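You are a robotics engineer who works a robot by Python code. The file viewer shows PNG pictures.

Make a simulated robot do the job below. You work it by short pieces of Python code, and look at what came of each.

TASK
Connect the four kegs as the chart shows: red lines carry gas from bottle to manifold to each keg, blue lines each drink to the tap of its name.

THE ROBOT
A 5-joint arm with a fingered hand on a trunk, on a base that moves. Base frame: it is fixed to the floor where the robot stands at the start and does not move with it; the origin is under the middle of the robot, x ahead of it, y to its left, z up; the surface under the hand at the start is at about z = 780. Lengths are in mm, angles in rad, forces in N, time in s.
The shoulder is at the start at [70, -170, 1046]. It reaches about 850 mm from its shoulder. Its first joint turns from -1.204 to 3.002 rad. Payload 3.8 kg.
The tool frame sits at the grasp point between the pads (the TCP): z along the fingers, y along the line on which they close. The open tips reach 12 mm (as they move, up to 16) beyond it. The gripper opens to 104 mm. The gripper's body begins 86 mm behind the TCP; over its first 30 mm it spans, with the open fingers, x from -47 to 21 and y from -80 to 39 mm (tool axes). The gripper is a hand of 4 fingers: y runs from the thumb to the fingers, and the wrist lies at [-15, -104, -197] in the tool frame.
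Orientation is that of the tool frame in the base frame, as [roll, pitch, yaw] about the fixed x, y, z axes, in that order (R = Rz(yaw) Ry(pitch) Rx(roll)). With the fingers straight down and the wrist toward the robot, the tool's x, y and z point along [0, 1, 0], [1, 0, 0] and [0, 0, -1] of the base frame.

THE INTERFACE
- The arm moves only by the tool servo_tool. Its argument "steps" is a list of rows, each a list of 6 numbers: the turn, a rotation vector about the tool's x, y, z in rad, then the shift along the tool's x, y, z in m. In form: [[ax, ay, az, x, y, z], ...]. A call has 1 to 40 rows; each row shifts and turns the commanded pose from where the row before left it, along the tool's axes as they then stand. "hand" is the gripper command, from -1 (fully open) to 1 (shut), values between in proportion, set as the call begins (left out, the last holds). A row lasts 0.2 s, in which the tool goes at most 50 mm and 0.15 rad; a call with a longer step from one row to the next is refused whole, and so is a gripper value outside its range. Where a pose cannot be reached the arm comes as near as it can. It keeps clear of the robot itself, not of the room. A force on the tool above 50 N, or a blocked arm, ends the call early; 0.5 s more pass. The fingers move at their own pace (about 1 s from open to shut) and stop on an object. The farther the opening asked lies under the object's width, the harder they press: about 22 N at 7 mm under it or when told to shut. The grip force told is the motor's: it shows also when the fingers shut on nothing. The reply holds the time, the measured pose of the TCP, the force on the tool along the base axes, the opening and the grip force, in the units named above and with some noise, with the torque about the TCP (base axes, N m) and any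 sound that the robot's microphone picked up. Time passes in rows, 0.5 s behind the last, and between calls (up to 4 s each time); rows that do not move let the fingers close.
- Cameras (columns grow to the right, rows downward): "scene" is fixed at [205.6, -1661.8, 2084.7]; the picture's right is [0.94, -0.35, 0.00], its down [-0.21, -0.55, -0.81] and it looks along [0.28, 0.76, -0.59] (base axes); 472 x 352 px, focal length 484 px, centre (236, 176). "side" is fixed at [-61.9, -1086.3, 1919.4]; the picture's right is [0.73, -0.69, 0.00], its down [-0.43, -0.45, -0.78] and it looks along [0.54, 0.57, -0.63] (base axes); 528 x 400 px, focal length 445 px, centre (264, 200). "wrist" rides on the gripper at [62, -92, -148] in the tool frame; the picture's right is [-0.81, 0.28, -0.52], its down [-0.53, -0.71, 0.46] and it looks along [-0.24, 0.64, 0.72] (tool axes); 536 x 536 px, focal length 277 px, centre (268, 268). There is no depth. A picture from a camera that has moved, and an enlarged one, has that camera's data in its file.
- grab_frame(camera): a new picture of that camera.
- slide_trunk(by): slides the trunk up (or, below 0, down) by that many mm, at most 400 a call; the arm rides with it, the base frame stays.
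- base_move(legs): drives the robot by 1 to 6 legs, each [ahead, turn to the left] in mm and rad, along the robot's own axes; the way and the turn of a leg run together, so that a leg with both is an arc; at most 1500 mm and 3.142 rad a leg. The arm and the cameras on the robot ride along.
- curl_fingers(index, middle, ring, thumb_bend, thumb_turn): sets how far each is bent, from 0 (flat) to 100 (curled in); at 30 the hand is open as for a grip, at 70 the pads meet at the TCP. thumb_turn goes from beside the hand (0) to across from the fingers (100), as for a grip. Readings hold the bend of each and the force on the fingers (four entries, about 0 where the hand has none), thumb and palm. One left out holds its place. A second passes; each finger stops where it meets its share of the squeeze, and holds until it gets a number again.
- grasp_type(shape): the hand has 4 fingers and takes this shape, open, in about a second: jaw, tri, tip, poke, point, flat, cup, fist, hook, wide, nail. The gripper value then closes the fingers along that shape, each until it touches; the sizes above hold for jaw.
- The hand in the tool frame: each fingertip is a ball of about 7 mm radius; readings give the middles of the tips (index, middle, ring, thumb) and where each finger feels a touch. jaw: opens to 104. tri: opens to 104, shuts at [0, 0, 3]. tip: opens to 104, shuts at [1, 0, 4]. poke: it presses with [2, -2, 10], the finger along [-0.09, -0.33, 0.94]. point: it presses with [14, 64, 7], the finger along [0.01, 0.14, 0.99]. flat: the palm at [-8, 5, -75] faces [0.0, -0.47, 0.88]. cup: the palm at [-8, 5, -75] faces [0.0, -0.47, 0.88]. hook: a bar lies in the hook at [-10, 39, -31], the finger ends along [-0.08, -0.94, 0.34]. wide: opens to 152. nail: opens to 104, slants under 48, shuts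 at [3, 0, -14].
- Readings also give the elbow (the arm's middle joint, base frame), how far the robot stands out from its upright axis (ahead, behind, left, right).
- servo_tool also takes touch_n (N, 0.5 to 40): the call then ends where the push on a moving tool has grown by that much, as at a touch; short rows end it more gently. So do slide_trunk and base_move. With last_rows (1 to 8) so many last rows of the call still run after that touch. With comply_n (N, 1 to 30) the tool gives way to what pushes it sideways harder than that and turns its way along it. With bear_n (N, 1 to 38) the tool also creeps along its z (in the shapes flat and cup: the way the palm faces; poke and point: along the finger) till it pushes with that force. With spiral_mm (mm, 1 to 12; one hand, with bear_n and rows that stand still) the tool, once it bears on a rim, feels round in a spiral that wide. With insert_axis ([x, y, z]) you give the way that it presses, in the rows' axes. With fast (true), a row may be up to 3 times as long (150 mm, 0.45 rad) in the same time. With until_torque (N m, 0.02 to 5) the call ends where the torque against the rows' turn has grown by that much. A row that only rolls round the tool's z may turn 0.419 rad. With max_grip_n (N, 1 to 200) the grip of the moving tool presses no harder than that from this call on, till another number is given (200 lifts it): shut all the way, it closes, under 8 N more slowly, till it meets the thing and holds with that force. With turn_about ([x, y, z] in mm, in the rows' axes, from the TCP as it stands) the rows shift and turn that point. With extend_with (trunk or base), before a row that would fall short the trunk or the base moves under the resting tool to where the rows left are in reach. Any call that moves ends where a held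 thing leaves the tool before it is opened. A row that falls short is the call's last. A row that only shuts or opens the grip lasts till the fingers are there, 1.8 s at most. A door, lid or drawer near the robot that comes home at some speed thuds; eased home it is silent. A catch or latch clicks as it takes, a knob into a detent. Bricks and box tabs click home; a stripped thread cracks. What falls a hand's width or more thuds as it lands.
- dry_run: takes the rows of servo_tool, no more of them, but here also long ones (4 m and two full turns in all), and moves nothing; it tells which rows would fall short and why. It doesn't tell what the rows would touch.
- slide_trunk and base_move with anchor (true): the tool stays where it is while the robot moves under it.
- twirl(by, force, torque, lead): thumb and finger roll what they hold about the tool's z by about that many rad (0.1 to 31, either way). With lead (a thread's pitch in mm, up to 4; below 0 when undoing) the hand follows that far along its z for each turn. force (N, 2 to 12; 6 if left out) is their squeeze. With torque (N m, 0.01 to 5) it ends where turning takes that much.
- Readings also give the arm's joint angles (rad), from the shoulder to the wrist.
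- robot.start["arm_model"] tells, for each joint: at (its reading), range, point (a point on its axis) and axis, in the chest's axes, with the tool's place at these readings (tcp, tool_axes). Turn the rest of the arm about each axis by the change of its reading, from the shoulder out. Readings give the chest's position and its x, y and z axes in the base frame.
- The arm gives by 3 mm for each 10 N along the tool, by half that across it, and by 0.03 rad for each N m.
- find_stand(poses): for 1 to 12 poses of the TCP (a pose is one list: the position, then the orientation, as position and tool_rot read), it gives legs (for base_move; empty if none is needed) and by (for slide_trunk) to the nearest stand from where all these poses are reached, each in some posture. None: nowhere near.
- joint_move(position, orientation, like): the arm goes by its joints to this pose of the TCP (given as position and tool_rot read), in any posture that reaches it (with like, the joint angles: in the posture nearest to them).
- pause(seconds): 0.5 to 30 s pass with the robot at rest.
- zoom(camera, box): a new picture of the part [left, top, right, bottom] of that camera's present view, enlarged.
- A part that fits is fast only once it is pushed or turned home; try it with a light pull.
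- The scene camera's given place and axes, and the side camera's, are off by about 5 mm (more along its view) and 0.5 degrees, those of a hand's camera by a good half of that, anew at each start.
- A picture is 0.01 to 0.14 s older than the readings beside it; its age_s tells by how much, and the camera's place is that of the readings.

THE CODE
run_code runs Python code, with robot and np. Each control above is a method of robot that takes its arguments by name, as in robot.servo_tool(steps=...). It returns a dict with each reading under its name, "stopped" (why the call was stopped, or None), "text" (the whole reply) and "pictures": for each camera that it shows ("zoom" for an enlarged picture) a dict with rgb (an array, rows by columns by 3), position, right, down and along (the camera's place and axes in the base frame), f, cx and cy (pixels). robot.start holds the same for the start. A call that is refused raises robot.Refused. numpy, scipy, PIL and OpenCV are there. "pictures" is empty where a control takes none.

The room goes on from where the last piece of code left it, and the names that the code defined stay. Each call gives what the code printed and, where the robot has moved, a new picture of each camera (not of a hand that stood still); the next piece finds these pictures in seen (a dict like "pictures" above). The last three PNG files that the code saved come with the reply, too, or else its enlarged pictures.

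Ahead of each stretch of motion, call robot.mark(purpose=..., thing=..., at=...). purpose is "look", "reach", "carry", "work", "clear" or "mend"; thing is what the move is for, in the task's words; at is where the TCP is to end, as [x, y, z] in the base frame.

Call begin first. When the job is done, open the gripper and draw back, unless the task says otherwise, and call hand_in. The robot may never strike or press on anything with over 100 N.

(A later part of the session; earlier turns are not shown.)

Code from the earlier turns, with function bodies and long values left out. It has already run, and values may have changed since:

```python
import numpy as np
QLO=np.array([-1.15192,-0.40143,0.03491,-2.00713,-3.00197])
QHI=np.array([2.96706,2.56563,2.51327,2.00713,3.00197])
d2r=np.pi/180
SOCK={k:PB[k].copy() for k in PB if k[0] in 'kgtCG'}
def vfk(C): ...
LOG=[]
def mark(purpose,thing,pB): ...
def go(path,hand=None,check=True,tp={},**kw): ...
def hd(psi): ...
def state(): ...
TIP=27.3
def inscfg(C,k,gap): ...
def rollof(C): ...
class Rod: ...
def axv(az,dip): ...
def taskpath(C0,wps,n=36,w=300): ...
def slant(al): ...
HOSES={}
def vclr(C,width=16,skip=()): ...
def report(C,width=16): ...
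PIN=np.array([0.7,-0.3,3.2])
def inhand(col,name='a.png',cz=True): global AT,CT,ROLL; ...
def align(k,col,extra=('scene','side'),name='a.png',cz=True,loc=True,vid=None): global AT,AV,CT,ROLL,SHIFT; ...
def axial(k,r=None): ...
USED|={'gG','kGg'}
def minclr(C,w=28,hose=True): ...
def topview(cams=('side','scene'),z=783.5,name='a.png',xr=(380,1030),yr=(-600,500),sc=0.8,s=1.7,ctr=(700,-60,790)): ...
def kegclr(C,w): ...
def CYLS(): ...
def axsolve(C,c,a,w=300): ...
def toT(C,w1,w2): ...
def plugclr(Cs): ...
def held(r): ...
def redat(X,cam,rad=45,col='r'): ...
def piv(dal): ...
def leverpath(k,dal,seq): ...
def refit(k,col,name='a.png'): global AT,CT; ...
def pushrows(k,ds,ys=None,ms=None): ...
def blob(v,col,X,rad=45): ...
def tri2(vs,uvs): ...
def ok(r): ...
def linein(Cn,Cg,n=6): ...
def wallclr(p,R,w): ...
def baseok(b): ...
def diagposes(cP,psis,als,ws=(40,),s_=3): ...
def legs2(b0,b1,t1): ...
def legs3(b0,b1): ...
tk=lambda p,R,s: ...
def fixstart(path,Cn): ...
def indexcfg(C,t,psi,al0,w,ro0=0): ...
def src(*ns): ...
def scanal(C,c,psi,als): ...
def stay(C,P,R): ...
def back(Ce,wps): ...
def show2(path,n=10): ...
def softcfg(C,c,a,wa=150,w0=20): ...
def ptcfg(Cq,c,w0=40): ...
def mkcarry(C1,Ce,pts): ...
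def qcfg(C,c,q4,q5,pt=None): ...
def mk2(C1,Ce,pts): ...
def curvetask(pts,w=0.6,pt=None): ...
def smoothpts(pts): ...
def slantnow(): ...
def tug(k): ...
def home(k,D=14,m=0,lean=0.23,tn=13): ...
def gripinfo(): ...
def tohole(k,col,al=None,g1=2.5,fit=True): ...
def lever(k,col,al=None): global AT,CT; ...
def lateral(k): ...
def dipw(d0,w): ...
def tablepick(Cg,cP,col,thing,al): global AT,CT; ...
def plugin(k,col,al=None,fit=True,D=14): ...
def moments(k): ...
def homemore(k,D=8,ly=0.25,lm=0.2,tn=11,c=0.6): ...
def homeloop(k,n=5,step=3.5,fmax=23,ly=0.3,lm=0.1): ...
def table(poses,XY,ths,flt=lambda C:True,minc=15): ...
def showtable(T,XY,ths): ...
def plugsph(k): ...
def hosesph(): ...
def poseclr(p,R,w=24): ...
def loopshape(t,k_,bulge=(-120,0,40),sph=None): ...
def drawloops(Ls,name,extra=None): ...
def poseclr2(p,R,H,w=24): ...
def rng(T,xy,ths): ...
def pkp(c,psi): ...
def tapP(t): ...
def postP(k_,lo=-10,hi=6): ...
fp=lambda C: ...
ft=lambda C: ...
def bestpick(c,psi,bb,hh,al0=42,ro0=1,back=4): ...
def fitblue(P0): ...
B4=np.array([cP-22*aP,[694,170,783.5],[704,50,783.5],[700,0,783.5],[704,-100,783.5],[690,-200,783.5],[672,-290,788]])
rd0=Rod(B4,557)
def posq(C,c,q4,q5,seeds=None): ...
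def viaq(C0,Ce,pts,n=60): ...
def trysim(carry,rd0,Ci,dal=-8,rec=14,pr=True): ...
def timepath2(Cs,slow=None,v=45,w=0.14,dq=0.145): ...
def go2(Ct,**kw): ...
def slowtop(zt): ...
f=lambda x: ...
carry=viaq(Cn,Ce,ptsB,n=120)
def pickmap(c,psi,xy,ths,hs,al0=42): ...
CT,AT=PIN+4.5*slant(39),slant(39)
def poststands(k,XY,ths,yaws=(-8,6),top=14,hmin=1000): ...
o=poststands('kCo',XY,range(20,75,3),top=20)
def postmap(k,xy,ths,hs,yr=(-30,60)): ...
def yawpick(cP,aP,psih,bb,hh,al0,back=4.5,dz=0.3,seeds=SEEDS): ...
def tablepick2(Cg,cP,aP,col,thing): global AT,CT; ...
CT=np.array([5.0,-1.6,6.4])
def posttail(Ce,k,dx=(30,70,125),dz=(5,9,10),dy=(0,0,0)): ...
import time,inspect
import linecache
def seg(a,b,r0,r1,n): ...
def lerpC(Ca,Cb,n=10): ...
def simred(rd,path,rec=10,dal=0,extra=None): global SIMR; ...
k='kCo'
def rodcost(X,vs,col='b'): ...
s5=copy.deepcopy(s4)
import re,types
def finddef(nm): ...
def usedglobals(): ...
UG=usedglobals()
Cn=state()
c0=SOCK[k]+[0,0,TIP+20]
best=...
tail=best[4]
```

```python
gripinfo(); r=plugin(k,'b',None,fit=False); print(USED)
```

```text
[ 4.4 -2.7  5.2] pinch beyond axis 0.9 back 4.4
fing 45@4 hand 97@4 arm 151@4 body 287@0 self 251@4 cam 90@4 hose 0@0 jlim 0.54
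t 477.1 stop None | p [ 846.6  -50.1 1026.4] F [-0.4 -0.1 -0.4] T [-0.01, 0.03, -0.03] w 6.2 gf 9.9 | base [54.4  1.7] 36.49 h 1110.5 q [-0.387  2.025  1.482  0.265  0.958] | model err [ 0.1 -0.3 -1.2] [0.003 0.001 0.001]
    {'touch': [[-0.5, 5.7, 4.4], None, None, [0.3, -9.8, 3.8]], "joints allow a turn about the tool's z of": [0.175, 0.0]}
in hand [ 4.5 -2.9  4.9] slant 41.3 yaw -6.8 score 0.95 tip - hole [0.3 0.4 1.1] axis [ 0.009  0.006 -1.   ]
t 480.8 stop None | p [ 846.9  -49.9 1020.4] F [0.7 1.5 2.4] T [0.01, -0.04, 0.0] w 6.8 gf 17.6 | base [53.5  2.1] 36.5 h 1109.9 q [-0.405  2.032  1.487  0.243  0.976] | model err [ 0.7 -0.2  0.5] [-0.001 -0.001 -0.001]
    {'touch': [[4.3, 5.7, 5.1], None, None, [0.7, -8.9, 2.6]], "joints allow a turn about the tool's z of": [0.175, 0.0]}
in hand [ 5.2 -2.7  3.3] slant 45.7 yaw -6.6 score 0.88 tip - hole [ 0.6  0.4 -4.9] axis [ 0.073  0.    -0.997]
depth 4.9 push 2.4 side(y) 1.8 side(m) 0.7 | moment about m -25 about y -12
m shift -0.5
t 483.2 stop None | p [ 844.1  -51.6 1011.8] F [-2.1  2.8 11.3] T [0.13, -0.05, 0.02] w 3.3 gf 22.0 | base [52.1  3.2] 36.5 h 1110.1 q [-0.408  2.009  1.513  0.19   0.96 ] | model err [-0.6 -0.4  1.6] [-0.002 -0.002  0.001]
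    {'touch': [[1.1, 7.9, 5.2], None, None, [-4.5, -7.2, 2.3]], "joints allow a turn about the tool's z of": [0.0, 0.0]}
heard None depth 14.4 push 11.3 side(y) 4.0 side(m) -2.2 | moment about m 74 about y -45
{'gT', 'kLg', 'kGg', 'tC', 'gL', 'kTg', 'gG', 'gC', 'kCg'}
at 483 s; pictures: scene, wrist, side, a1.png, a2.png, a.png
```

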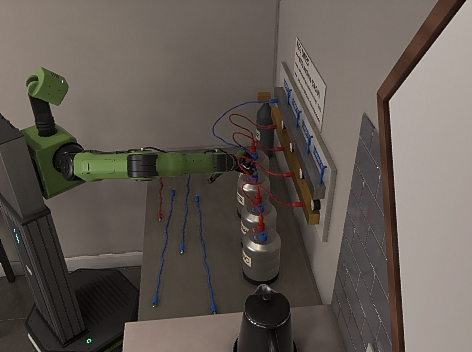

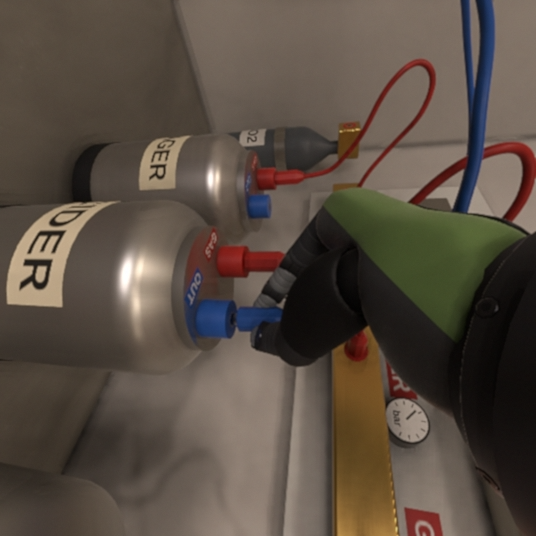

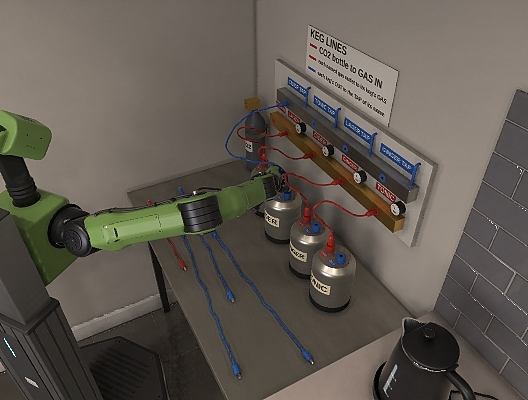

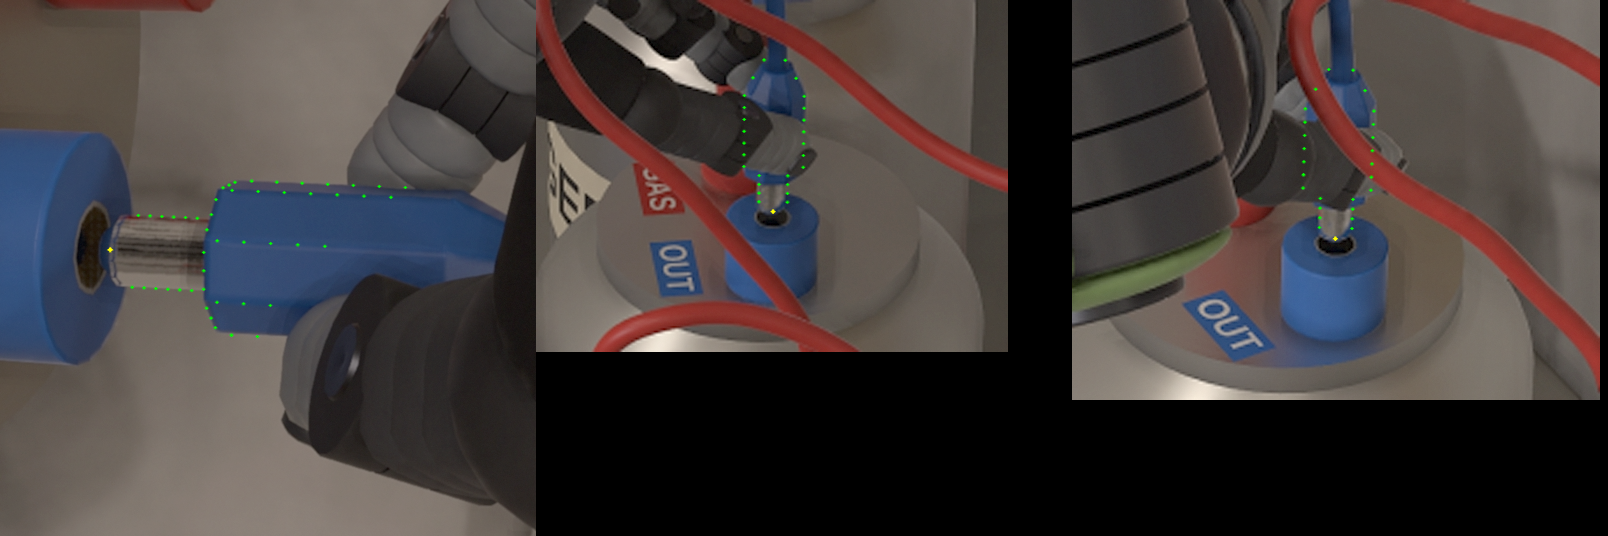

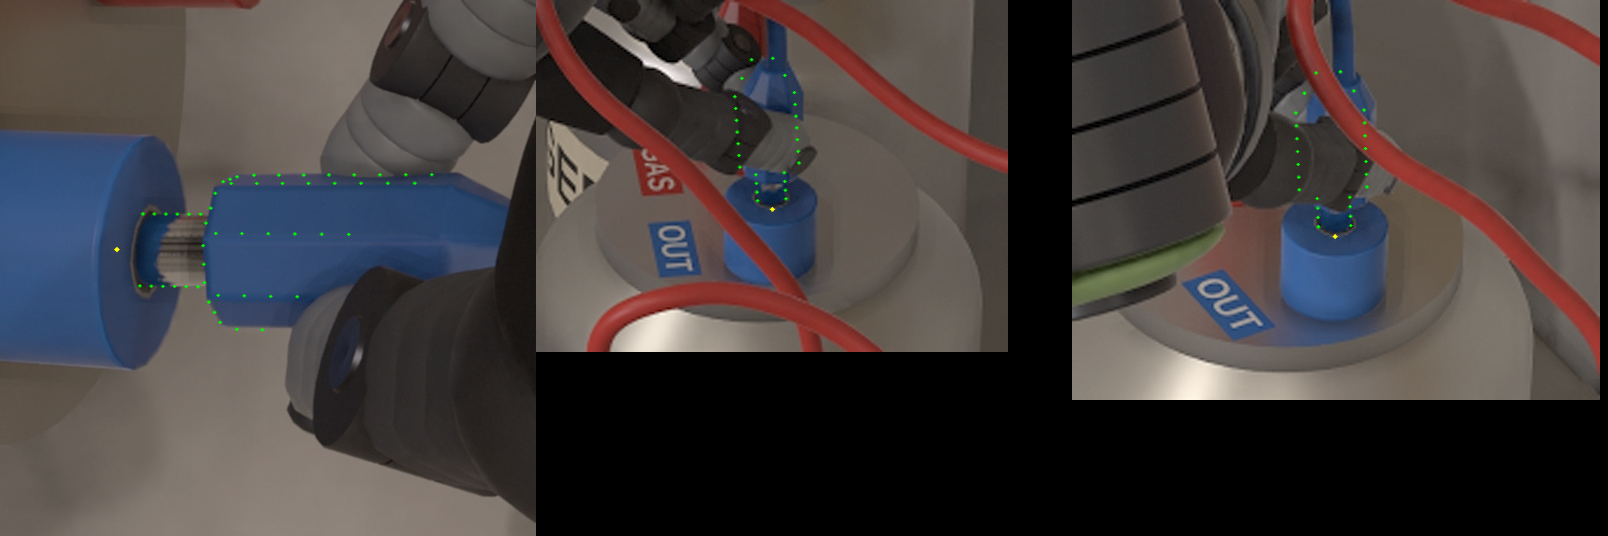

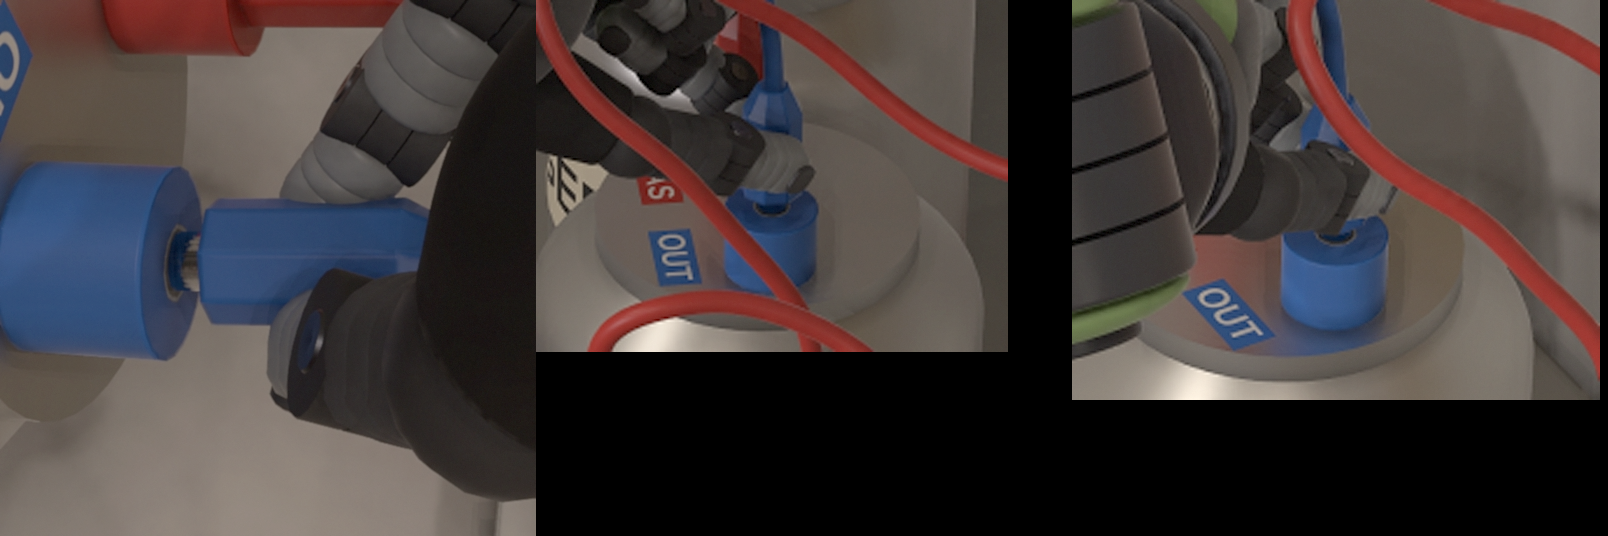

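```python
for r_ in LOG[-6:]: print(r_['grip_width'],r_['fingertips'],r_['finger forces'])
print(moments(k),axial(k))
r=homeloop(k,n=2,step=3.5,fmax=21)
```

```text
10.3 [[0.9, 8.0, 3.5], [-8.2, -2.6, -58.8], [-25.2, -4.0, -65.9], [0.1, -15.9, 2.3]] [10.2, 0.0, 0.0, 0.0, 10.1, 0.0]
9.7 [[0.9, 8.0, 3.5], [-8.2, -2.6, -58.8], [-25.2, -4.0, -65.9], [1.7, -15.3, 3.1]] [10.0, 0.1, 0.0, 0.1, 9.9, 0.0]
6.5 [[1.6, 9.7, 4.3], [-8.2, -2.6, -58.8], [-25.2, -4.0, -65.9], [0.0, -14.8, 3.0]] [10.7, 0.1, 0.0, 0.1, 10.7, 0.1]
6.2 [[1.6, 9.7, 4.3], [-8.2, -2.6, -58.8], [-25.2, -4.0, -65.9], [0.0, -14.8, 3.0]] [10.7, 0.0, 0.0, 0.0, 10.7, 0.0]
6.8 [[4.0, 10.5, 5.0], [-8.2, -2.6, -58.8], [-25.2, -4.0, -65.9], [0.0, -13.8, 2.6]] [13.3, 0.1, 0.0, 0.0, 11.5, 0.0]
3.3 [[1.1, 10.2, 4.6], [-8.2, -2.6, -58.8], [-25.2, -4.0, -65.9], [-5.1, -10.7, 2.4]] [23.7, 0.1, 0.0, 0.0, 20.7, 0.0]
(np.float64(74.07416450529648), np.float64(-44.63121996527218)) -11.3
t 484.2 stop None | p [ 843.7  -55.  1008. ] F [1.8 5.1 9.7] T [0.17, -0.07, 0.02] w 2.9 gf 21.7 | base [52.4  3.4] 36.51 h 1110.2 q [-0.401  1.986  1.506  0.22   0.927] | model err [ 0.8 -1.6  1.5] [-0.001 -0.004  0.001]
    {'touch': [[-0.5, 9.3, 5.2], None, None, [-4.9, -5.7, 2.6]], "joints allow a turn about the tool's z of": [0.0, 0.0], 'heard': 'snap'}
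   dy -2.0 dm -0.9 heard snap depth 18.2 push 9.7 side(y) 6.3 side(m) 1.6 | moment about m 50 about y 40
t 485.8 stop None | p [ 845.6  -54.4 1009.8] F [ 0.6  0.6 -3.3] T [0.03, -0.02, 0.0] w 2.3 gf 22.4 | base [54.4  1.7] 36.48 h 1108.5 q [-0.403  2.002  1.492  0.25   0.941] | model err [ 1.1 -0.8  0.6] [-0.001  0.     0.001]
    {'touch': [[0.9, 8.1, 5.4], None, None, [-2.2, -7.5, 3.4]], "joints allow a turn about the tool's z of": [0.175, 0.0]}
pull 3.3 depth 14.6 None
at 486 s; pictures: scene, wrist, side, a.png
```

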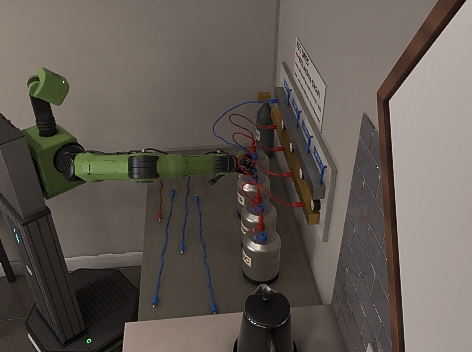

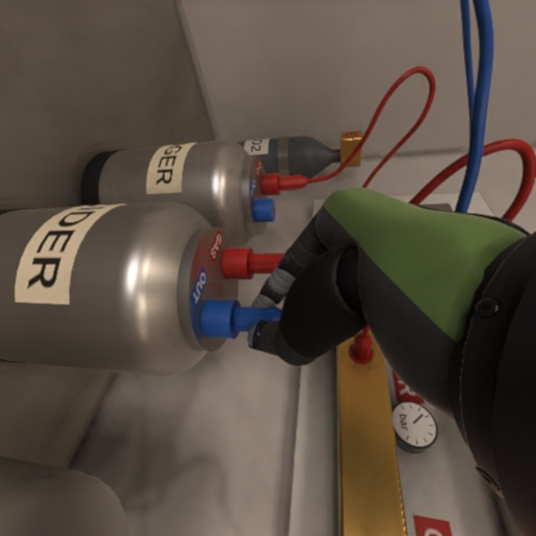

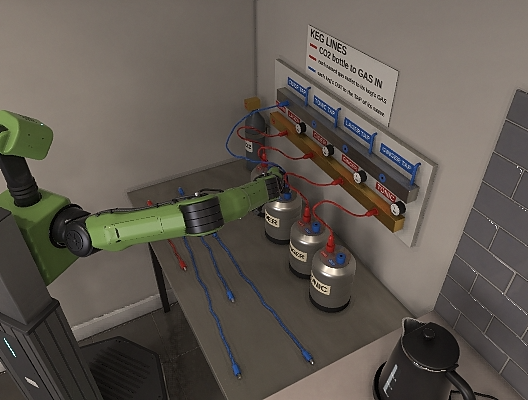

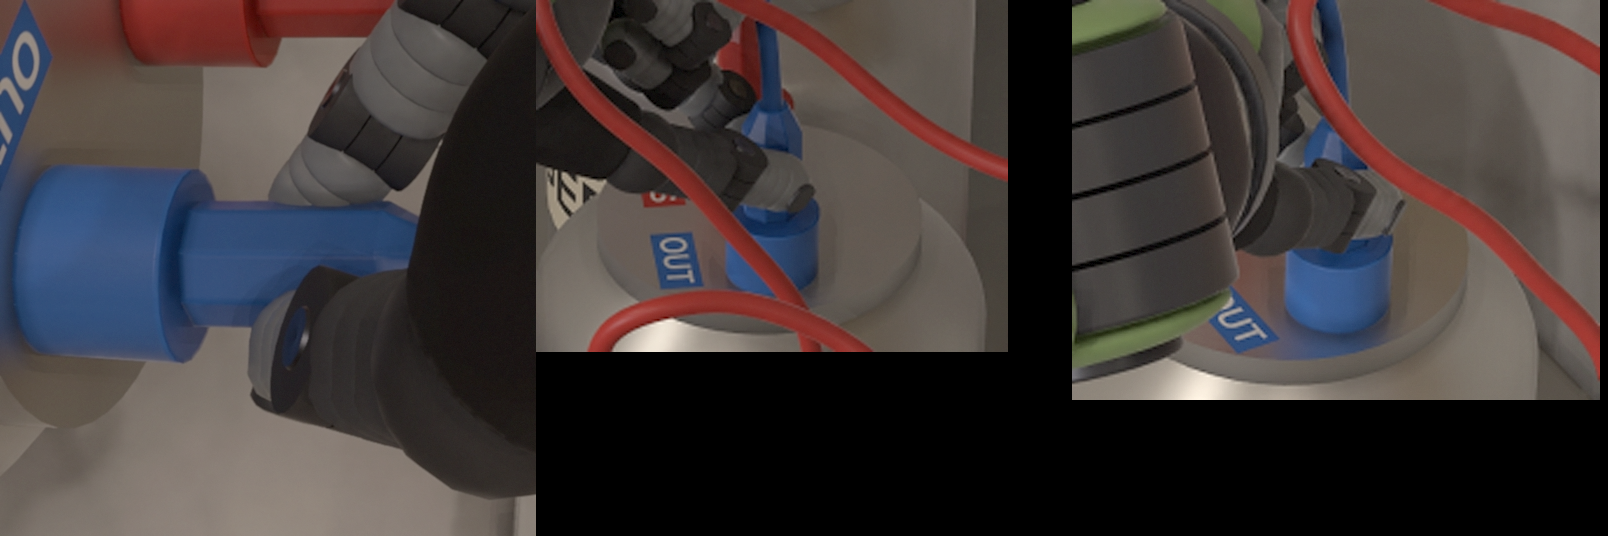

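```python
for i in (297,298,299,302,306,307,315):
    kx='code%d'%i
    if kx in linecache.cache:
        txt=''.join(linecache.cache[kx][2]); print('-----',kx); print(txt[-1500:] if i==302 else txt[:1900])
print(np.shape(carry),carry[0].round(2),carry[-1].round(2),rd0.X[::6].round().tolist())
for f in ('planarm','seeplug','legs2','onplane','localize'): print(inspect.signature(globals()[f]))
```

```text
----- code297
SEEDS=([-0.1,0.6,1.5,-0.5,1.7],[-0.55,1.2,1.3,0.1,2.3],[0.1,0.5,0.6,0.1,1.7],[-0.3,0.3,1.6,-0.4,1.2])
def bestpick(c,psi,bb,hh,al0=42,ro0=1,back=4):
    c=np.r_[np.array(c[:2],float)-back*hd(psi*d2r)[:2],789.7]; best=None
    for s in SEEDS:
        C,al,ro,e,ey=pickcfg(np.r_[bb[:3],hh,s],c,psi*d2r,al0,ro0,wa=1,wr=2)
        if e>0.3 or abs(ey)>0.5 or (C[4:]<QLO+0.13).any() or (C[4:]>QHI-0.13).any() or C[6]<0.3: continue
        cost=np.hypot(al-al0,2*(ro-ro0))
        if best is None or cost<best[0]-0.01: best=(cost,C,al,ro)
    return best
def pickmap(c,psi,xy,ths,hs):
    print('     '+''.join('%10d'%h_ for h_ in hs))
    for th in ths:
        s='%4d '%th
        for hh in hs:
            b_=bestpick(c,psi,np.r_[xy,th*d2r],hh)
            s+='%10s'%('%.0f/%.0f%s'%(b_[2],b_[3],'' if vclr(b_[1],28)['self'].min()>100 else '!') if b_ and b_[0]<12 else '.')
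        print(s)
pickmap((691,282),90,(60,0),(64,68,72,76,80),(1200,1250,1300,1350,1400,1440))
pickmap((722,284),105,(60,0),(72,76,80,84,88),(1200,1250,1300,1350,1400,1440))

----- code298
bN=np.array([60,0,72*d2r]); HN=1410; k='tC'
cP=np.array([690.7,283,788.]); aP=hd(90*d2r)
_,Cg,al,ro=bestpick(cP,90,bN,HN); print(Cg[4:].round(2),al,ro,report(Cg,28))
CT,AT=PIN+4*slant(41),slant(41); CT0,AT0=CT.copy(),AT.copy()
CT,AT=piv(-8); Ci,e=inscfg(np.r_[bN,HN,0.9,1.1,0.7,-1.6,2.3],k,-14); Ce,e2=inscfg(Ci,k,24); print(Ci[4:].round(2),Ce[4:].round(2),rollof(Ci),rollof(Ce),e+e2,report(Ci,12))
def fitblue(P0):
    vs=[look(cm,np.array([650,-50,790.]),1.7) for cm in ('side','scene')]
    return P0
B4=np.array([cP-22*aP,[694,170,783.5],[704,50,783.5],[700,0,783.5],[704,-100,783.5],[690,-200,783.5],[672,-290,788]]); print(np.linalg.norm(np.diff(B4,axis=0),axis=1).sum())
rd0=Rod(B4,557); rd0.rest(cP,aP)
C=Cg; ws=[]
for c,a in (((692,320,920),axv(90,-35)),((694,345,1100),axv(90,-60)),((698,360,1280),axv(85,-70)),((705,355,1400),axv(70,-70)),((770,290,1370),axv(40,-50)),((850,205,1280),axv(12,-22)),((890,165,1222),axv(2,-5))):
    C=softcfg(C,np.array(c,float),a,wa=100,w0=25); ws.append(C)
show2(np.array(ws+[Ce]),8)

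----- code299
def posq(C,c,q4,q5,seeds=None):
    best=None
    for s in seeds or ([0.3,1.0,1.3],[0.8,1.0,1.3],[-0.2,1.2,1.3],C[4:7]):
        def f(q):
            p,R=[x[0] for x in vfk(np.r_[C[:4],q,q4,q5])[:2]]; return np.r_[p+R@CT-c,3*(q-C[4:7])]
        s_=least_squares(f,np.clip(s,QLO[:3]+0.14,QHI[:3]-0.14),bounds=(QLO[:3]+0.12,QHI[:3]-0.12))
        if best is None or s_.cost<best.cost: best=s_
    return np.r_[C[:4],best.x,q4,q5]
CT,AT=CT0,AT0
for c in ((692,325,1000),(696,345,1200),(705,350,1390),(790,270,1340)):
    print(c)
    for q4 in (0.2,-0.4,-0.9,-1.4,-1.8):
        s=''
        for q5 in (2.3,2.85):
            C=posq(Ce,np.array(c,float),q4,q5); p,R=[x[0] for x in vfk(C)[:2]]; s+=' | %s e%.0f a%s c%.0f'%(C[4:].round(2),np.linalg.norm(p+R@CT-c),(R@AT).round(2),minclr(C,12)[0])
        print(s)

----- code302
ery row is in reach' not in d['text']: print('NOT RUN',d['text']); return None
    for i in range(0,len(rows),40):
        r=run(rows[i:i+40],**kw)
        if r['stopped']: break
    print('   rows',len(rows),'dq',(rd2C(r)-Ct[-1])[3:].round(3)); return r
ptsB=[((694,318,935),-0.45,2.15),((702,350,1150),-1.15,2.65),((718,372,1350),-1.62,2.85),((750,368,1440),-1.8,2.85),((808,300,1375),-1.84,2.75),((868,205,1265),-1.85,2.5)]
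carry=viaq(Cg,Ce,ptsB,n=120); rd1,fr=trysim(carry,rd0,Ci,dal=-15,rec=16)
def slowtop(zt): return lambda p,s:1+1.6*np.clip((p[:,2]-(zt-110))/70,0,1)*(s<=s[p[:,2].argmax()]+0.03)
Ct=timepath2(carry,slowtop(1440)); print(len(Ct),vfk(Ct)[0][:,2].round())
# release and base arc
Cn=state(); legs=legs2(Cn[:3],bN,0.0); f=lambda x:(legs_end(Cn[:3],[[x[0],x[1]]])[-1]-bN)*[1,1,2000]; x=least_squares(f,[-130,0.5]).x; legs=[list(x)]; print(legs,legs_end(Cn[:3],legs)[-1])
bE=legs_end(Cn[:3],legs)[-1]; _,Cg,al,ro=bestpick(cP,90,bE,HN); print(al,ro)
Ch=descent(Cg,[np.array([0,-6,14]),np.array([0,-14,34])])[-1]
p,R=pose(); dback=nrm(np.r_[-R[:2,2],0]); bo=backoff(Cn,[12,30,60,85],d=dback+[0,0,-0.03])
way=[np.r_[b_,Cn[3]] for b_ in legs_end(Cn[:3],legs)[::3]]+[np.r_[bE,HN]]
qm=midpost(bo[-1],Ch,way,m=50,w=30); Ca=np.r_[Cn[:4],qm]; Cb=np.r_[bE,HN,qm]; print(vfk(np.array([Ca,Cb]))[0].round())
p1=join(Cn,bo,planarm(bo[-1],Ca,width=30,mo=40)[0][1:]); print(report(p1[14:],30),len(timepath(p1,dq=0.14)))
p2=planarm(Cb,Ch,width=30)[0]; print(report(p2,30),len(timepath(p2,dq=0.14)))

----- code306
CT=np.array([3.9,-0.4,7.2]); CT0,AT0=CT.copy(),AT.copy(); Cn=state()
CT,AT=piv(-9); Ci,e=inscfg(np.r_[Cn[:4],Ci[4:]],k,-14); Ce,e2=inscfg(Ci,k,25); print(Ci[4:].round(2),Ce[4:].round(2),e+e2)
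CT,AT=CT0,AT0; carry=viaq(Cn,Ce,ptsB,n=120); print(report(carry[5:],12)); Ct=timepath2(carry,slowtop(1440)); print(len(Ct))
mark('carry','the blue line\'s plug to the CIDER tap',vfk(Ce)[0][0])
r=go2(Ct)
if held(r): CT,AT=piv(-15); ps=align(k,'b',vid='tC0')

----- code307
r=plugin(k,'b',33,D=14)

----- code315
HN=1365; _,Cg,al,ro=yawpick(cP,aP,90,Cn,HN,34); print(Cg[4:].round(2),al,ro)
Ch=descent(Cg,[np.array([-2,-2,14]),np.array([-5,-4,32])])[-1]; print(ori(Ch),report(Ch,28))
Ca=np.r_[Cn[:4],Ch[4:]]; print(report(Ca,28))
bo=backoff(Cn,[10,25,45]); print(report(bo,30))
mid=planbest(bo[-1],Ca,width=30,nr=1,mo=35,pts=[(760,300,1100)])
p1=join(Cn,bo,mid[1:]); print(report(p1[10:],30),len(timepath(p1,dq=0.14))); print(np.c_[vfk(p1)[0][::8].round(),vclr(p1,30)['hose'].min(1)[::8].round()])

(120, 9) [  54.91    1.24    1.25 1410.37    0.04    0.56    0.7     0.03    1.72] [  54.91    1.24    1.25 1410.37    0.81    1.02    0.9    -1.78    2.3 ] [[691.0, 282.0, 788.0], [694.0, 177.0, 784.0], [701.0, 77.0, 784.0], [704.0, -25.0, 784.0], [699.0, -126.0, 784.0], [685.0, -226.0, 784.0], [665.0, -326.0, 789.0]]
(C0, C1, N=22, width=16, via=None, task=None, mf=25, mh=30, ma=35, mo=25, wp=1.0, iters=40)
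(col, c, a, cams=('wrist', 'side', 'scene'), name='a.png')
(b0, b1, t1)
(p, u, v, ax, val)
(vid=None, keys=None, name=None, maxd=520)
at 486 s; pictures: none, as the robot has not moved
```

```python
CTk,ATk=CT.copy(),AT.copy()
CT,AT=np.array([3.9,-0.4,7.2]),slant(41)
CiC,e=inscfg(carry[-1],'tC',-14)
for w_,ra_ in ((3.8e-7,150),(3.8e-7,300),(4.6e-7,200),(9e-7,150)):
    Rod.w=w_; Rod.ratio=ra_; r0_=Rod(B4,557); r0_.rest(np.array([690.7,283,788.]),hd(90*d2r))
    print(w_,ra_); rd1,fr=trysim(carry,r0_,CiC,dal=-15,rec=10)
    rd1.rest(SOCK['tC']-[13.3,0,0],np.array([1.,0,0]),n=40); print('  ',rd1.end(),rd1.X[::4].round().tolist())
CT,AT=CTk,ATk
```

```text
3.8e-07 150
end [array([726., 307., 789.]), array([-0.32,  0.95, -0.02])] tq y [-0.4   0.09  0.19  0.22  0.18  0.13  0.2   0.18  0.3   0.32]
   free end [726. 307. 789.] heading 109 dip 1 [(680, -216, 791), (678, -125, 788), (672, -3, 784), (662, 220, 784), (700, 358, 815), (722, 328, 783), (720, 330, 786), (717, 331, 788)]
   (array([725., 308., 790.]), array([-0.36,  0.93, -0.1 ])) [[949.0, 154.0, 1203.0], [883.0, 151.0, 1185.0], [844.0, 143.0, 1132.0], [823.0, 135.0, 1068.0], [811.0, 131.0, 1001.0], [801.0, 137.0, 935.0], [787.0, 158.0, 873.0], [768.0, 200.0, 824.0], [745.0, 257.0, 797.0], [721.0, 320.0, 788.0]]
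3.8e-07 300
end [array([731., 305., 789.]), array([-0.29,  0.96, -0.01])] tq y [-0.4   0.08  0.17  0.2   0.17  0.13  0.23  0.19  0.31  0.32]
   free end [731. 305. 789.] heading 107 dip 1 [(676, -221, 790), (676, -135, 787), (672, -10, 784), (665, 216, 784), (708, 355, 812), (728, 327, 783), (726, 329, 786), (724, 330, 788)]
   (array([731., 306., 789.]), array([-0.33,  0.94, -0.07])) [[949.0, 154.0, 1203.0], [883.0, 151.0, 1185.0], [844.0, 143.0, 1132.0], [823.0, 135.0, 1068.0], [811.0, 131.0, 1001.0], [801.0, 135.0, 935.0], [788.0, 156.0, 872.0], [771.0, 197.0, 822.0], [750.0, 254.0, 795.0], [727.0, 319.0, 788.0]]
4.6e-07 200
end [array([733., 306., 788.]), array([-0.29,  0.96,  0.01])] tq y [-0.4   0.1   0.2   0.24  0.2   0.15  0.23  0.22  0.36  0.36]
   free end [733. 306. 788.] heading 107 dip -1 [(679, -217, 790), (678, -125, 788), (673, -4, 784), (666, 218, 784), (709, 355, 812), (729, 328, 783), (727, 329, 786), (726, 330, 789)]
   (array([733., 307., 789.]), array([-0.31,  0.95, -0.05])) [[949.0, 154.0, 1203.0], [884.0, 151.0, 1184.0], [846.0, 144.0, 1129.0], [825.0, 136.0, 1065.0], [812.0, 131.0, 999.0], [800.0, 135.0, 933.0], [788.0, 155.0, 870.0], [771.0, 196.0, 820.0], [750.0, 254.0, 794.0], [729.0, 319.0, 788.0]]
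9e-07 150
end [array([747., 308., 788.]), array([-0.22,  0.97,  0.11])] tq y [-0.36  0.17  0.32  0.39  0.32  0.23  0.34  0.41  0.59  0.56]
   free end [747. 308. 788.] heading 103 dip -6 [(680, -213, 790), (680, -111, 790), (678, 10, 785), (675, 216, 783), (725, 350, 806), (740, 329, 783), (739, 331, 788), (742, 333, 790)]
   (array([747., 309., 788.]), array([-0.22,  0.97,  0.06])) [[949.0, 154.0, 1203.0], [886.0, 152.0, 1179.0], [854.0, 146.0, 1120.0], [833.0, 140.0, 1056.0], [815.0, 135.0, 990.0], [800.0, 137.0, 924.0], [788.0, 153.0, 860.0], [775.0, 194.0, 809.0], [759.0, 255.0, 787.0], [744.0, 322.0, 789.0]]
at 486 s; pictures: none, as the robot has not moved
```

```python
CT,AT=np.array([3.9,-0.4,7.2]),slant(41)
for w_,ra_,mu_ in ((3.6e-7,150,0.25),(3.6e-7,300,0.25),(3.6e-7,300,0.12),(3.6e-7,150,1.0)):
    Rod.w=w_; Rod.ratio=ra_; Rod.mu=mu_; r0_=Rod(B4,557); r0_.rest(np.array([690.7,283,788.]),hd(90*d2r))
    print(w_,ra_,mu_); rd1,fr=trysim(carry,r0_,CiC,dal=-15,rec=10)
    rd1.rest(SOCK['tC']-[13.3,0,0],np.array([1.,0,0]),n=150); print('  ',rd1.end(),rd1.X[::4].round().tolist())
CT,AT=CTk,ATk; Rod.mu=0.3; Rod.w=3.7e-7; Rod.ratio=220
topview(name='a.png')
```

```text
3.6e-07 150 0.25
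end [array([721., 317., 789.]), array([-0.35,  0.94, -0.03])] tq y [-0.43  0.1   0.19  0.23  0.18  0.13  0.19  0.17  0.29  0.31]
   free end [721. 317. 789.] heading 110 dip 2 [(681, -212, 790), (678, -113, 789), (670, 6, 784), (658, 227, 784), (698, 359, 815), (720, 329, 783), (718, 335, 785), (712, 341, 788)]
   (array([714., 331., 791.]), array([-0.38,  0.91, -0.16])) [[949.0, 154.0, 1203.0], [883.0, 152.0, 1186.0], [842.0, 148.0, 1132.0], [820.0, 145.0, 1069.0], [806.0, 146.0, 1002.0], [794.0, 157.0, 937.0], [779.0, 182.0, 876.0], [758.0, 225.0, 829.0], [734.0, 281.0, 801.0], [709.0, 343.0, 788.0]]
3.6e-07 300 0.25
end [array([729., 310., 789.]), array([-0.31,  0.95, -0.02])] tq y [-0.43  0.1   0.19  0.22  0.18  0.13  0.22  0.18  0.3   0.31]
   free end [729. 310. 789.] heading 108 dip 1 [(678, -215, 790), (676, -121, 788), (670, -1, 784), (662, 222, 783), (706, 356, 813), (726, 328, 783), (725, 331, 785), (721, 334, 788)]
   (array([725., 317., 790.]), array([-0.35,  0.93, -0.1 ])) [[949.0, 154.0, 1203.0], [883.0, 152.0, 1185.0], [843.0, 145.0, 1132.0], [822.0, 139.0, 1068.0], [810.0, 137.0, 1002.0], [799.0, 145.0, 935.0], [786.0, 168.0, 873.0], [767.0, 209.0, 825.0], [745.0, 266.0, 797.0], [720.0, 330.0, 788.0]]
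3.6e-07 300 0.12
end [array([723., 342., 789.]), array([-0.37,  0.93, -0.03])] tq y [-0.44  0.11  0.2   0.24  0.19  0.13  0.22  0.18  0.31  0.33]
   free end [723. 342. 789.] heading 112 dip 2 [(677, -210, 790), (674, -108, 789), (666, 13, 784), (658, 228, 783), (706, 356, 813), (727, 330, 783), (722, 353, 785), (714, 365, 788)]
   (array([717., 351., 790.]), array([-0.36,  0.92, -0.16])) [[949.0, 154.0, 1203.0], [883.0, 153.0, 1185.0], [843.0, 152.0, 1131.0], [821.0, 153.0, 1068.0], [807.0, 159.0, 1002.0], [794.0, 173.0, 937.0], [779.0, 201.0, 877.0], [760.0, 244.0, 830.0], [737.0, 301.0, 801.0], [712.0, 363.0, 788.0]]
3.6e-07 150 1.0
end [array([724., 306., 789.]), array([-0.32,  0.95, -0.02])] tq y [-0.35  0.06  0.16  0.19  0.16  0.12  0.19  0.17  0.29  0.31]
   free end [724. 306. 789.] heading 109 dip 1 [(678, -225, 790), (677, -139, 787), (672, -10, 784), (663, 218, 784), (698, 359, 815), (720, 328, 783), (718, 329, 785), (716, 330, 788)]
   (array([723., 308., 790.]), array([-0.35,  0.93, -0.12])) [[949.0, 154.0, 1203.0], [883.0, 151.0, 1186.0], [843.0, 143.0, 1133.0], [821.0, 135.0, 1069.0], [808.0, 131.0, 1003.0], [798.0, 136.0, 937.0], [784.0, 158.0, 875.0], [765.0, 200.0, 826.0], [743.0, 256.0, 798.0], [719.0, 320.0, 788.0]]
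at 486 s; pictures: a.png
```

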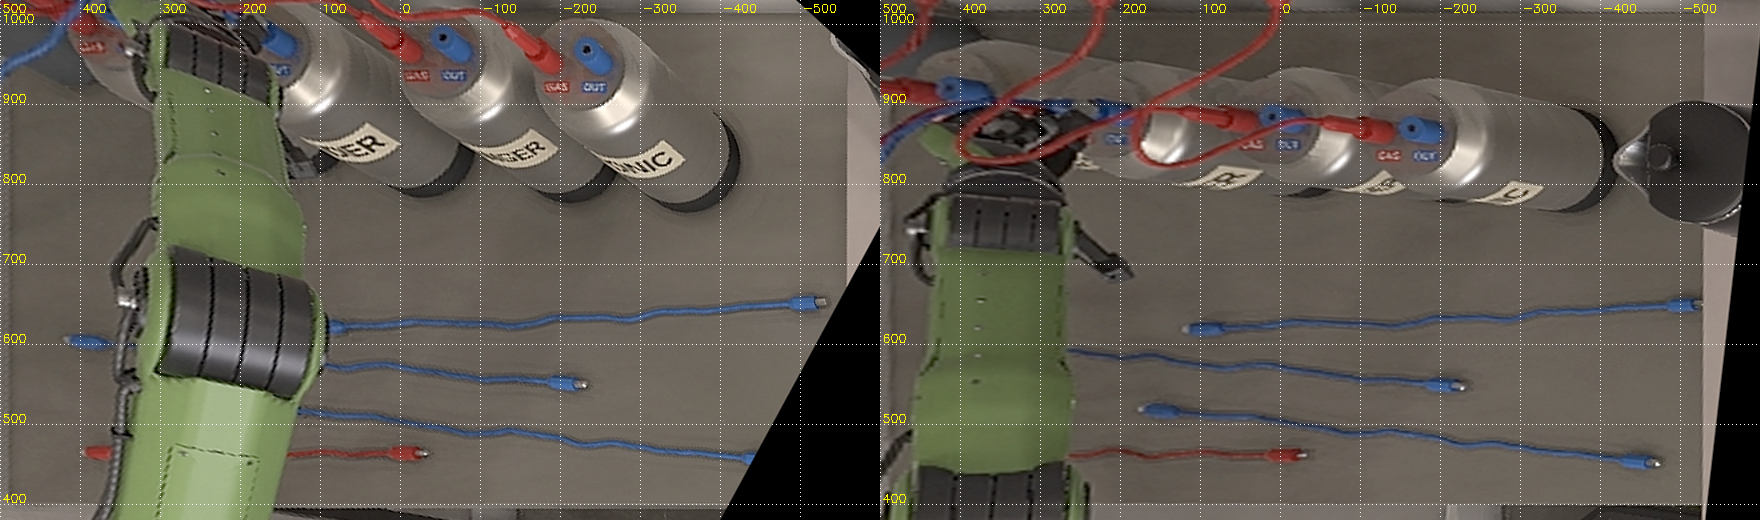

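```python
Rod.mu=0.15; Rod.w=3.6e-7; Rod.ratio=300
HOSES['B4']=s5.X[1:-3].copy()
Cn=state(); xy=Cn[:2]
pickmap((620,86),93,xy,(52,55,58,61,64),(1250,1300,1350,1400,1440),al0=41)
CT,AT=PIN+4*slant(31),slant(31)
def tapmap(k,xy,ths,hs,seeds=([0.3,1.0,0.9,-1.7,2.3],[-0.3,1.0,0.9,-1.7,2.0],[0.8,1.0,0.9,-1.8,2.3],[-0.6,1.2,1.0,-1.2,1.8])):
    print('     '+''.join('%26d'%h_ for h_ in hs))
    for th in ths:
        s='%4d '%th
        for hh in hs:
            o=[]
            for sd_ in seeds:
                C,e=inscfg(np.r_[xy,th*d2r,hh,sd_],k,-14); C2,e2=inscfg(C,k,24)
                if e+e2<0.1 and (C2[4:]>QLO+0.12).all() and (C[4:]>QLO+0.12).all() and (C[4:]<QHI-0.12).all() and (C2[4:]<QHI-0.12).all() and C[6]>0.3:
                    cl=minclr(np.array([C,C2]),12).min(); o.append((-cl,'r%.0f>%.0f c%.0f q3 %.2f q5 %.1f'%(rollof(C2),rollof(C),cl,C[6],C[8])))
            s+='%26s'%(min(o)[1] if o else '.')
        print(s)
tapmap('tG',xy,(50,55,58,61,64),(1250,1300,1350,1400,1440))
CT,AT=CTk,ATk
```

```text
1250      1300      1350      1400      1440
  52       41/0     43/-2     41/-5     37/-6     33/-6
  55       35/2      40/1     41/-1     40/-3     37/-4
  58       29/3      35/3      39/2     41/-0     40/-2
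  61          .      31/5      36/4      39/3      41/1
  64          .         .         .      37/5      40/3
                           1250                      1300                      1350                      1400                      1440
  50                          .                         .                         .                         .                         .
  55                          .                         .                         .                         .                         .
  58                          .                         .r-58>-24 c12 q3 0.51 q5 1.8                         .                         .
  61  r5>-30 c12 q3 0.54 q5 1.7r14>-18 c12 q3 0.41 q5 1.7r-64>-37 c-4 q3 0.52 q5 2.0r-53>-24 c12 q3 0.33 q5 1.9                         .
  64  r4>-24 c12 q3 0.40 q5 1.7r-81>-56 c-22 q3 0.51 q5 2.1r-69>-44 c-11 q3 0.45 q5 2.1                         .                         .
at 486 s; pictures: none, as the robot has not moved
```

```python
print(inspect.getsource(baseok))
CT,AT=PIN+4*slant(31),slant(31)
TSEED=([0.3,1.0,0.9,-1.7,2.3],[-0.3,1.0,0.9,-1.7,2.0],[0.8,1.0,0.9,-1.8,2.3],[-0.6,1.2,1.0,-1.2,1.8])
def tapcfg(k,st,seeds=TSEED):
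    o=[]
    for sd_ in seeds:
        C,e=inscfg(np.r_[st,sd_],k,-24)
        if e>0.05: continue
        C2,e2=inscfg(C,k,24); Q=np.array([C[4:],C2[4:]])
        if e2<0.05 and (Q>QLO+0.14).all() and (Q<QHI-0.14).all() and C[6]>0.45:
            c_=vclr(np.array([C,C2]),12); cl=min(c_['hand'].min(),c_['arm'].min(),c_['cam'].min()+15,c_['self'].min()-70,c_['hose'].min()+25)
            o.append((np.abs(C[4:]-C2[4:]).max()+max(0,25-cl)/20,C,C2,cl))
    return min(o,key=lambda x:x[0]) if o else None
t0=time.time(); res=[]
o=tapcfg('tC',carry[-1][:4]); print('tC ref',o[0],o[3],rollof(o[2]),rollof(o[1]))
for X in (20,60,100):
    for Y in (0,-50,-100,-150):
        for th in (50,56,62,68,74,80):
            if not baseok(np.array([X,Y,th*d2r])): continue
            for hh in (1250,1320,1390,1450):
                st=np.r_[X,Y,th*d2r,hh]; b_=bestpick((620,86),93,st,hh,al0=41,ro0=0)
                if not b_ or b_[0]>9 or vclr(b_[1],28)['self'].min()<102: continue
                o=tapcfg('tG',st)
                if o: res.append((o[0],X,Y,th,hh,b_[2],b_[3],rollof(o[2]),rollof(o[1]),o[3],o[1][4:]))
print(time.time()-t0)
for x in sorted(res,key=lambda x:x[0])[:30]: print('%.2f'%x[0],x[1:5],'pick %.0f/%.0f roll %.0f>%.0f clr %.0f'%x[5:10],x[10].round(2))
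CT,AT=CTk,ATk
```

```text
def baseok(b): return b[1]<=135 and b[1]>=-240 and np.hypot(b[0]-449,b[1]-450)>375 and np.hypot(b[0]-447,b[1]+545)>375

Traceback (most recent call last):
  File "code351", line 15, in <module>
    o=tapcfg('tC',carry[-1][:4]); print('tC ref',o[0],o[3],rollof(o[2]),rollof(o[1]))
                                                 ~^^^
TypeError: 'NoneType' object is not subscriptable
at 486 s; pictures: none, as the robot has not moved
```

```python
CT,AT=PIN+4*slant(31),slant(31)
print(QLO,QHI)
for g in (24,0,-14,-24):
    C,e=inscfg(carry[-1],'tC',g); print(g,C[4:].round(2),round(e,2),round(rollof(C)))
def tapcfg(k,st,seeds=TSEED,q3m=0.4):
    o=[]
    for sd_ in seeds:
        C,e=inscfg(np.r_[st,sd_],k,-22)
        if e>0.05: continue
        C2,e2=inscfg(C,k,22); Q=np.array([C[4:],C2[4:]])
        if e2<0.05 and (Q>QLO+0.1).all() and (Q<QHI-0.1).all() and C[6]>q3m:
            c_=vclr(np.array([C,C2]),12); cl=min(c_['hand'].min(),c_['arm'].min(),c_['cam'].min()+15,c_['self'].min()-70,c_['hose'].min()+25)
            o.append((np.abs(C[4:]-C2[4:]).max()+max(0,25-cl)/20,C,C2,cl))
    return min(o,key=lambda x:x[0]) if o else None
t0=time.time(); res=[]
for X in (20,60,100):
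    for Y in (0,-50,-100,-150):
        for th in (50,56,62,68,74,80):
            if not baseok(np.array([X,Y,th*d2r])): continue
            for hh in (1250,1320,1390,1450):
                st=np.r_[X,Y,th*d2r,hh]; b_=bestpick((620,86),93,st,hh,al0=41,ro0=0)
                if not b_ or b_[0]>9 or vclr(b_[1],28)['self'].min()<102: continue
                o=tapcfg('tG',st)
                if o: res.append((o[0],X,Y,th,hh,b_[2],b_[3],rollof(o[2]),rollof(o[1]),o[3],o[1][4:]))
print(time.time()-t0)
for x in sorted(res,key=lambda x:x[0])[:30]: print('%.2f'%x[0],x[1:5],'pick %.0f/%.0f roll %.0f>%.0f clr %.0f'%x[5:10],x[10].round(2))
CT,AT=CTk,ATk
```

```text
[-1.15192 -0.40143  0.03491 -2.00713 -3.00197] [2.96706 2.56563 2.51327 2.00713 3.00197]
24 [ 0.84  1.01  0.86 -1.77  2.26] 0.0 13
0 [ 0.97  1.02  0.68 -1.62  2.23] 0.0 19
-14 [ 1.08  1.02  0.54 -1.52  2.21] 0.0 24
-24 [ 1.18  1.03  0.41 -1.42  2.19] 0.0 28
42.934600830078125
0.26 (100, -150, 62, 1450) pick 43/4 roll -44>-32 clr 59 [ 0.01  1.25  0.98 -1.6   2.23]
0.26 (100, -150, 56, 1450) pick 42/0 roll -30>-19 clr 65 [ 0.25  1.18  1.03 -1.59  2.13]
0.27 (100, -150, 50, 1450) pick 38/-1 roll -17>-7 clr 66 [ 0.48  1.07  1.04 -1.57  2.04]
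0.27 (100, -150, 50, 1390) pick 38/-2 roll -19>-7 clr 66 [ 0.57  1.12  1.09 -1.67  1.94]
0.28 (100, -100, 62, 1450) pick 42/4 roll -51>-38 clr 44 [-0.13  1.28  0.9  -1.52  2.27]
0.29 (100, -100, 50, 1450) pick 36/-2 roll -25>-14 clr 65 [ 0.38  1.13  0.99 -1.5   2.04]
0.30 (100, -100, 56, 1450) pick 41/-0 roll -38>-26 clr 60 [ 0.12  1.23  0.98 -1.51  2.16]
0.31 (100, -150, 56, 1390) pick 41/0 roll -36>-22 clr 63 [ 0.29  1.25  1.1  -1.68  2.04]
0.31 (100, -150, 62, 1390) pick 41/4 roll -54>-39 clr 36 [-0.04  1.34  1.06 -1.69  2.16]
0.33 (100, -50, 56, 1450) pick 41/-0 roll -45>-31 clr 59 [ 0.01  1.26  0.89 -1.41  2.19]
0.33 (100, -100, 50, 1390) pick 36/-3 roll -29>-15 clr 65 [ 0.45  1.19  1.06 -1.59  1.95]
0.35 (100, -100, 56, 1390) pick 41/0 roll -47>-31 clr 58 [ 0.11  1.31  1.06 -1.61  2.09]
0.37 (100, 0, 56, 1450) pick 41/-0 roll -49>-35 clr 52 [-0.06  1.28  0.77 -1.29  2.22]
0.38 (60, -150, 56, 1450) pick 38/-2 roll -20>-5 clr 66 [ 0.61  1.13  0.69 -1.36  1.99]
0.38 (100, -50, 56, 1390) pick 41/1 roll -56>-39 clr 29 [-0.06  1.36  0.98 -1.52  2.15]
0.39 (60, -150, 62, 1450) pick 41/0 roll -33>-17 clr 65 [ 0.37  1.22  0.67 -1.36  2.08]
0.39 (60, -150, 68, 1450) pick 41/4 roll -45>-28 clr 59 [ 0.16  1.27  0.58 -1.33  2.17]
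0.40 (100, -50, 50, 1390) pick 37/-4 roll -38>-22 clr 62 [ 0.31  1.25  1.01 -1.5   1.97]
0.42 (60, -150, 50, 1450) pick 34/-3 roll -8>5 clr 63 [ 0.82  1.03  0.65 -1.34  1.91]
0.43 (60, -150, 68, 1390) pick 38/4 roll -56>-36 clr 29 [ 0.06  1.35  0.7  -1.46  2.12]
0.43 (60, -150, 56, 1390) pick 38/-2 roll -23>-5 clr 66 [ 0.69  1.19  0.76 -1.47  1.9 ]
0.44 (100, -100, 50, 1320) pick 37/-4 roll -31>-11 clr 66 [ 0.63  1.23  1.07 -1.67  1.8 ]
0.45 (60, -150, 62, 1390) pick 41/1 roll -40>-20 clr 64 [ 0.38  1.29  0.77 -1.47  2.01]
0.46 (60, -100, 62, 1450) pick 41/0 roll -40>-21 clr 63 [ 0.3   1.25  0.57 -1.25  2.08]
0.47 (60, -100, 56, 1450) pick 37/-3 roll -27>-9 clr 66 [ 0.56  1.18  0.6  -1.26  1.96]
0.47 (100, 0, 50, 1390) pick 38/-4 roll -47>-28 clr 58 [ 0.2   1.3   0.92 -1.39  2.01]
0.50 (60, -100, 62, 1390) pick 41/1 roll -49>-28 clr 49 [ 0.24  1.33  0.71 -1.38  2.03]
0.50 (100, -100, 62, 1250) pick 36/3 roll 61>29 clr 50 [ 1.55  1.48  0.53 -1.63  1.49]
0.53 (60, -100, 56, 1390) pick 39/-3 roll -33>-11 clr 66 [ 0.6   1.24  0.71 -1.38  1.89]
0.54 (100, -50, 56, 1250) pick 38/2 roll 48>16 clr 58 [ 1.34  1.4   0.6  -1.57  1.47]
at 486 s; pictures: none, as the robot has not moved
```

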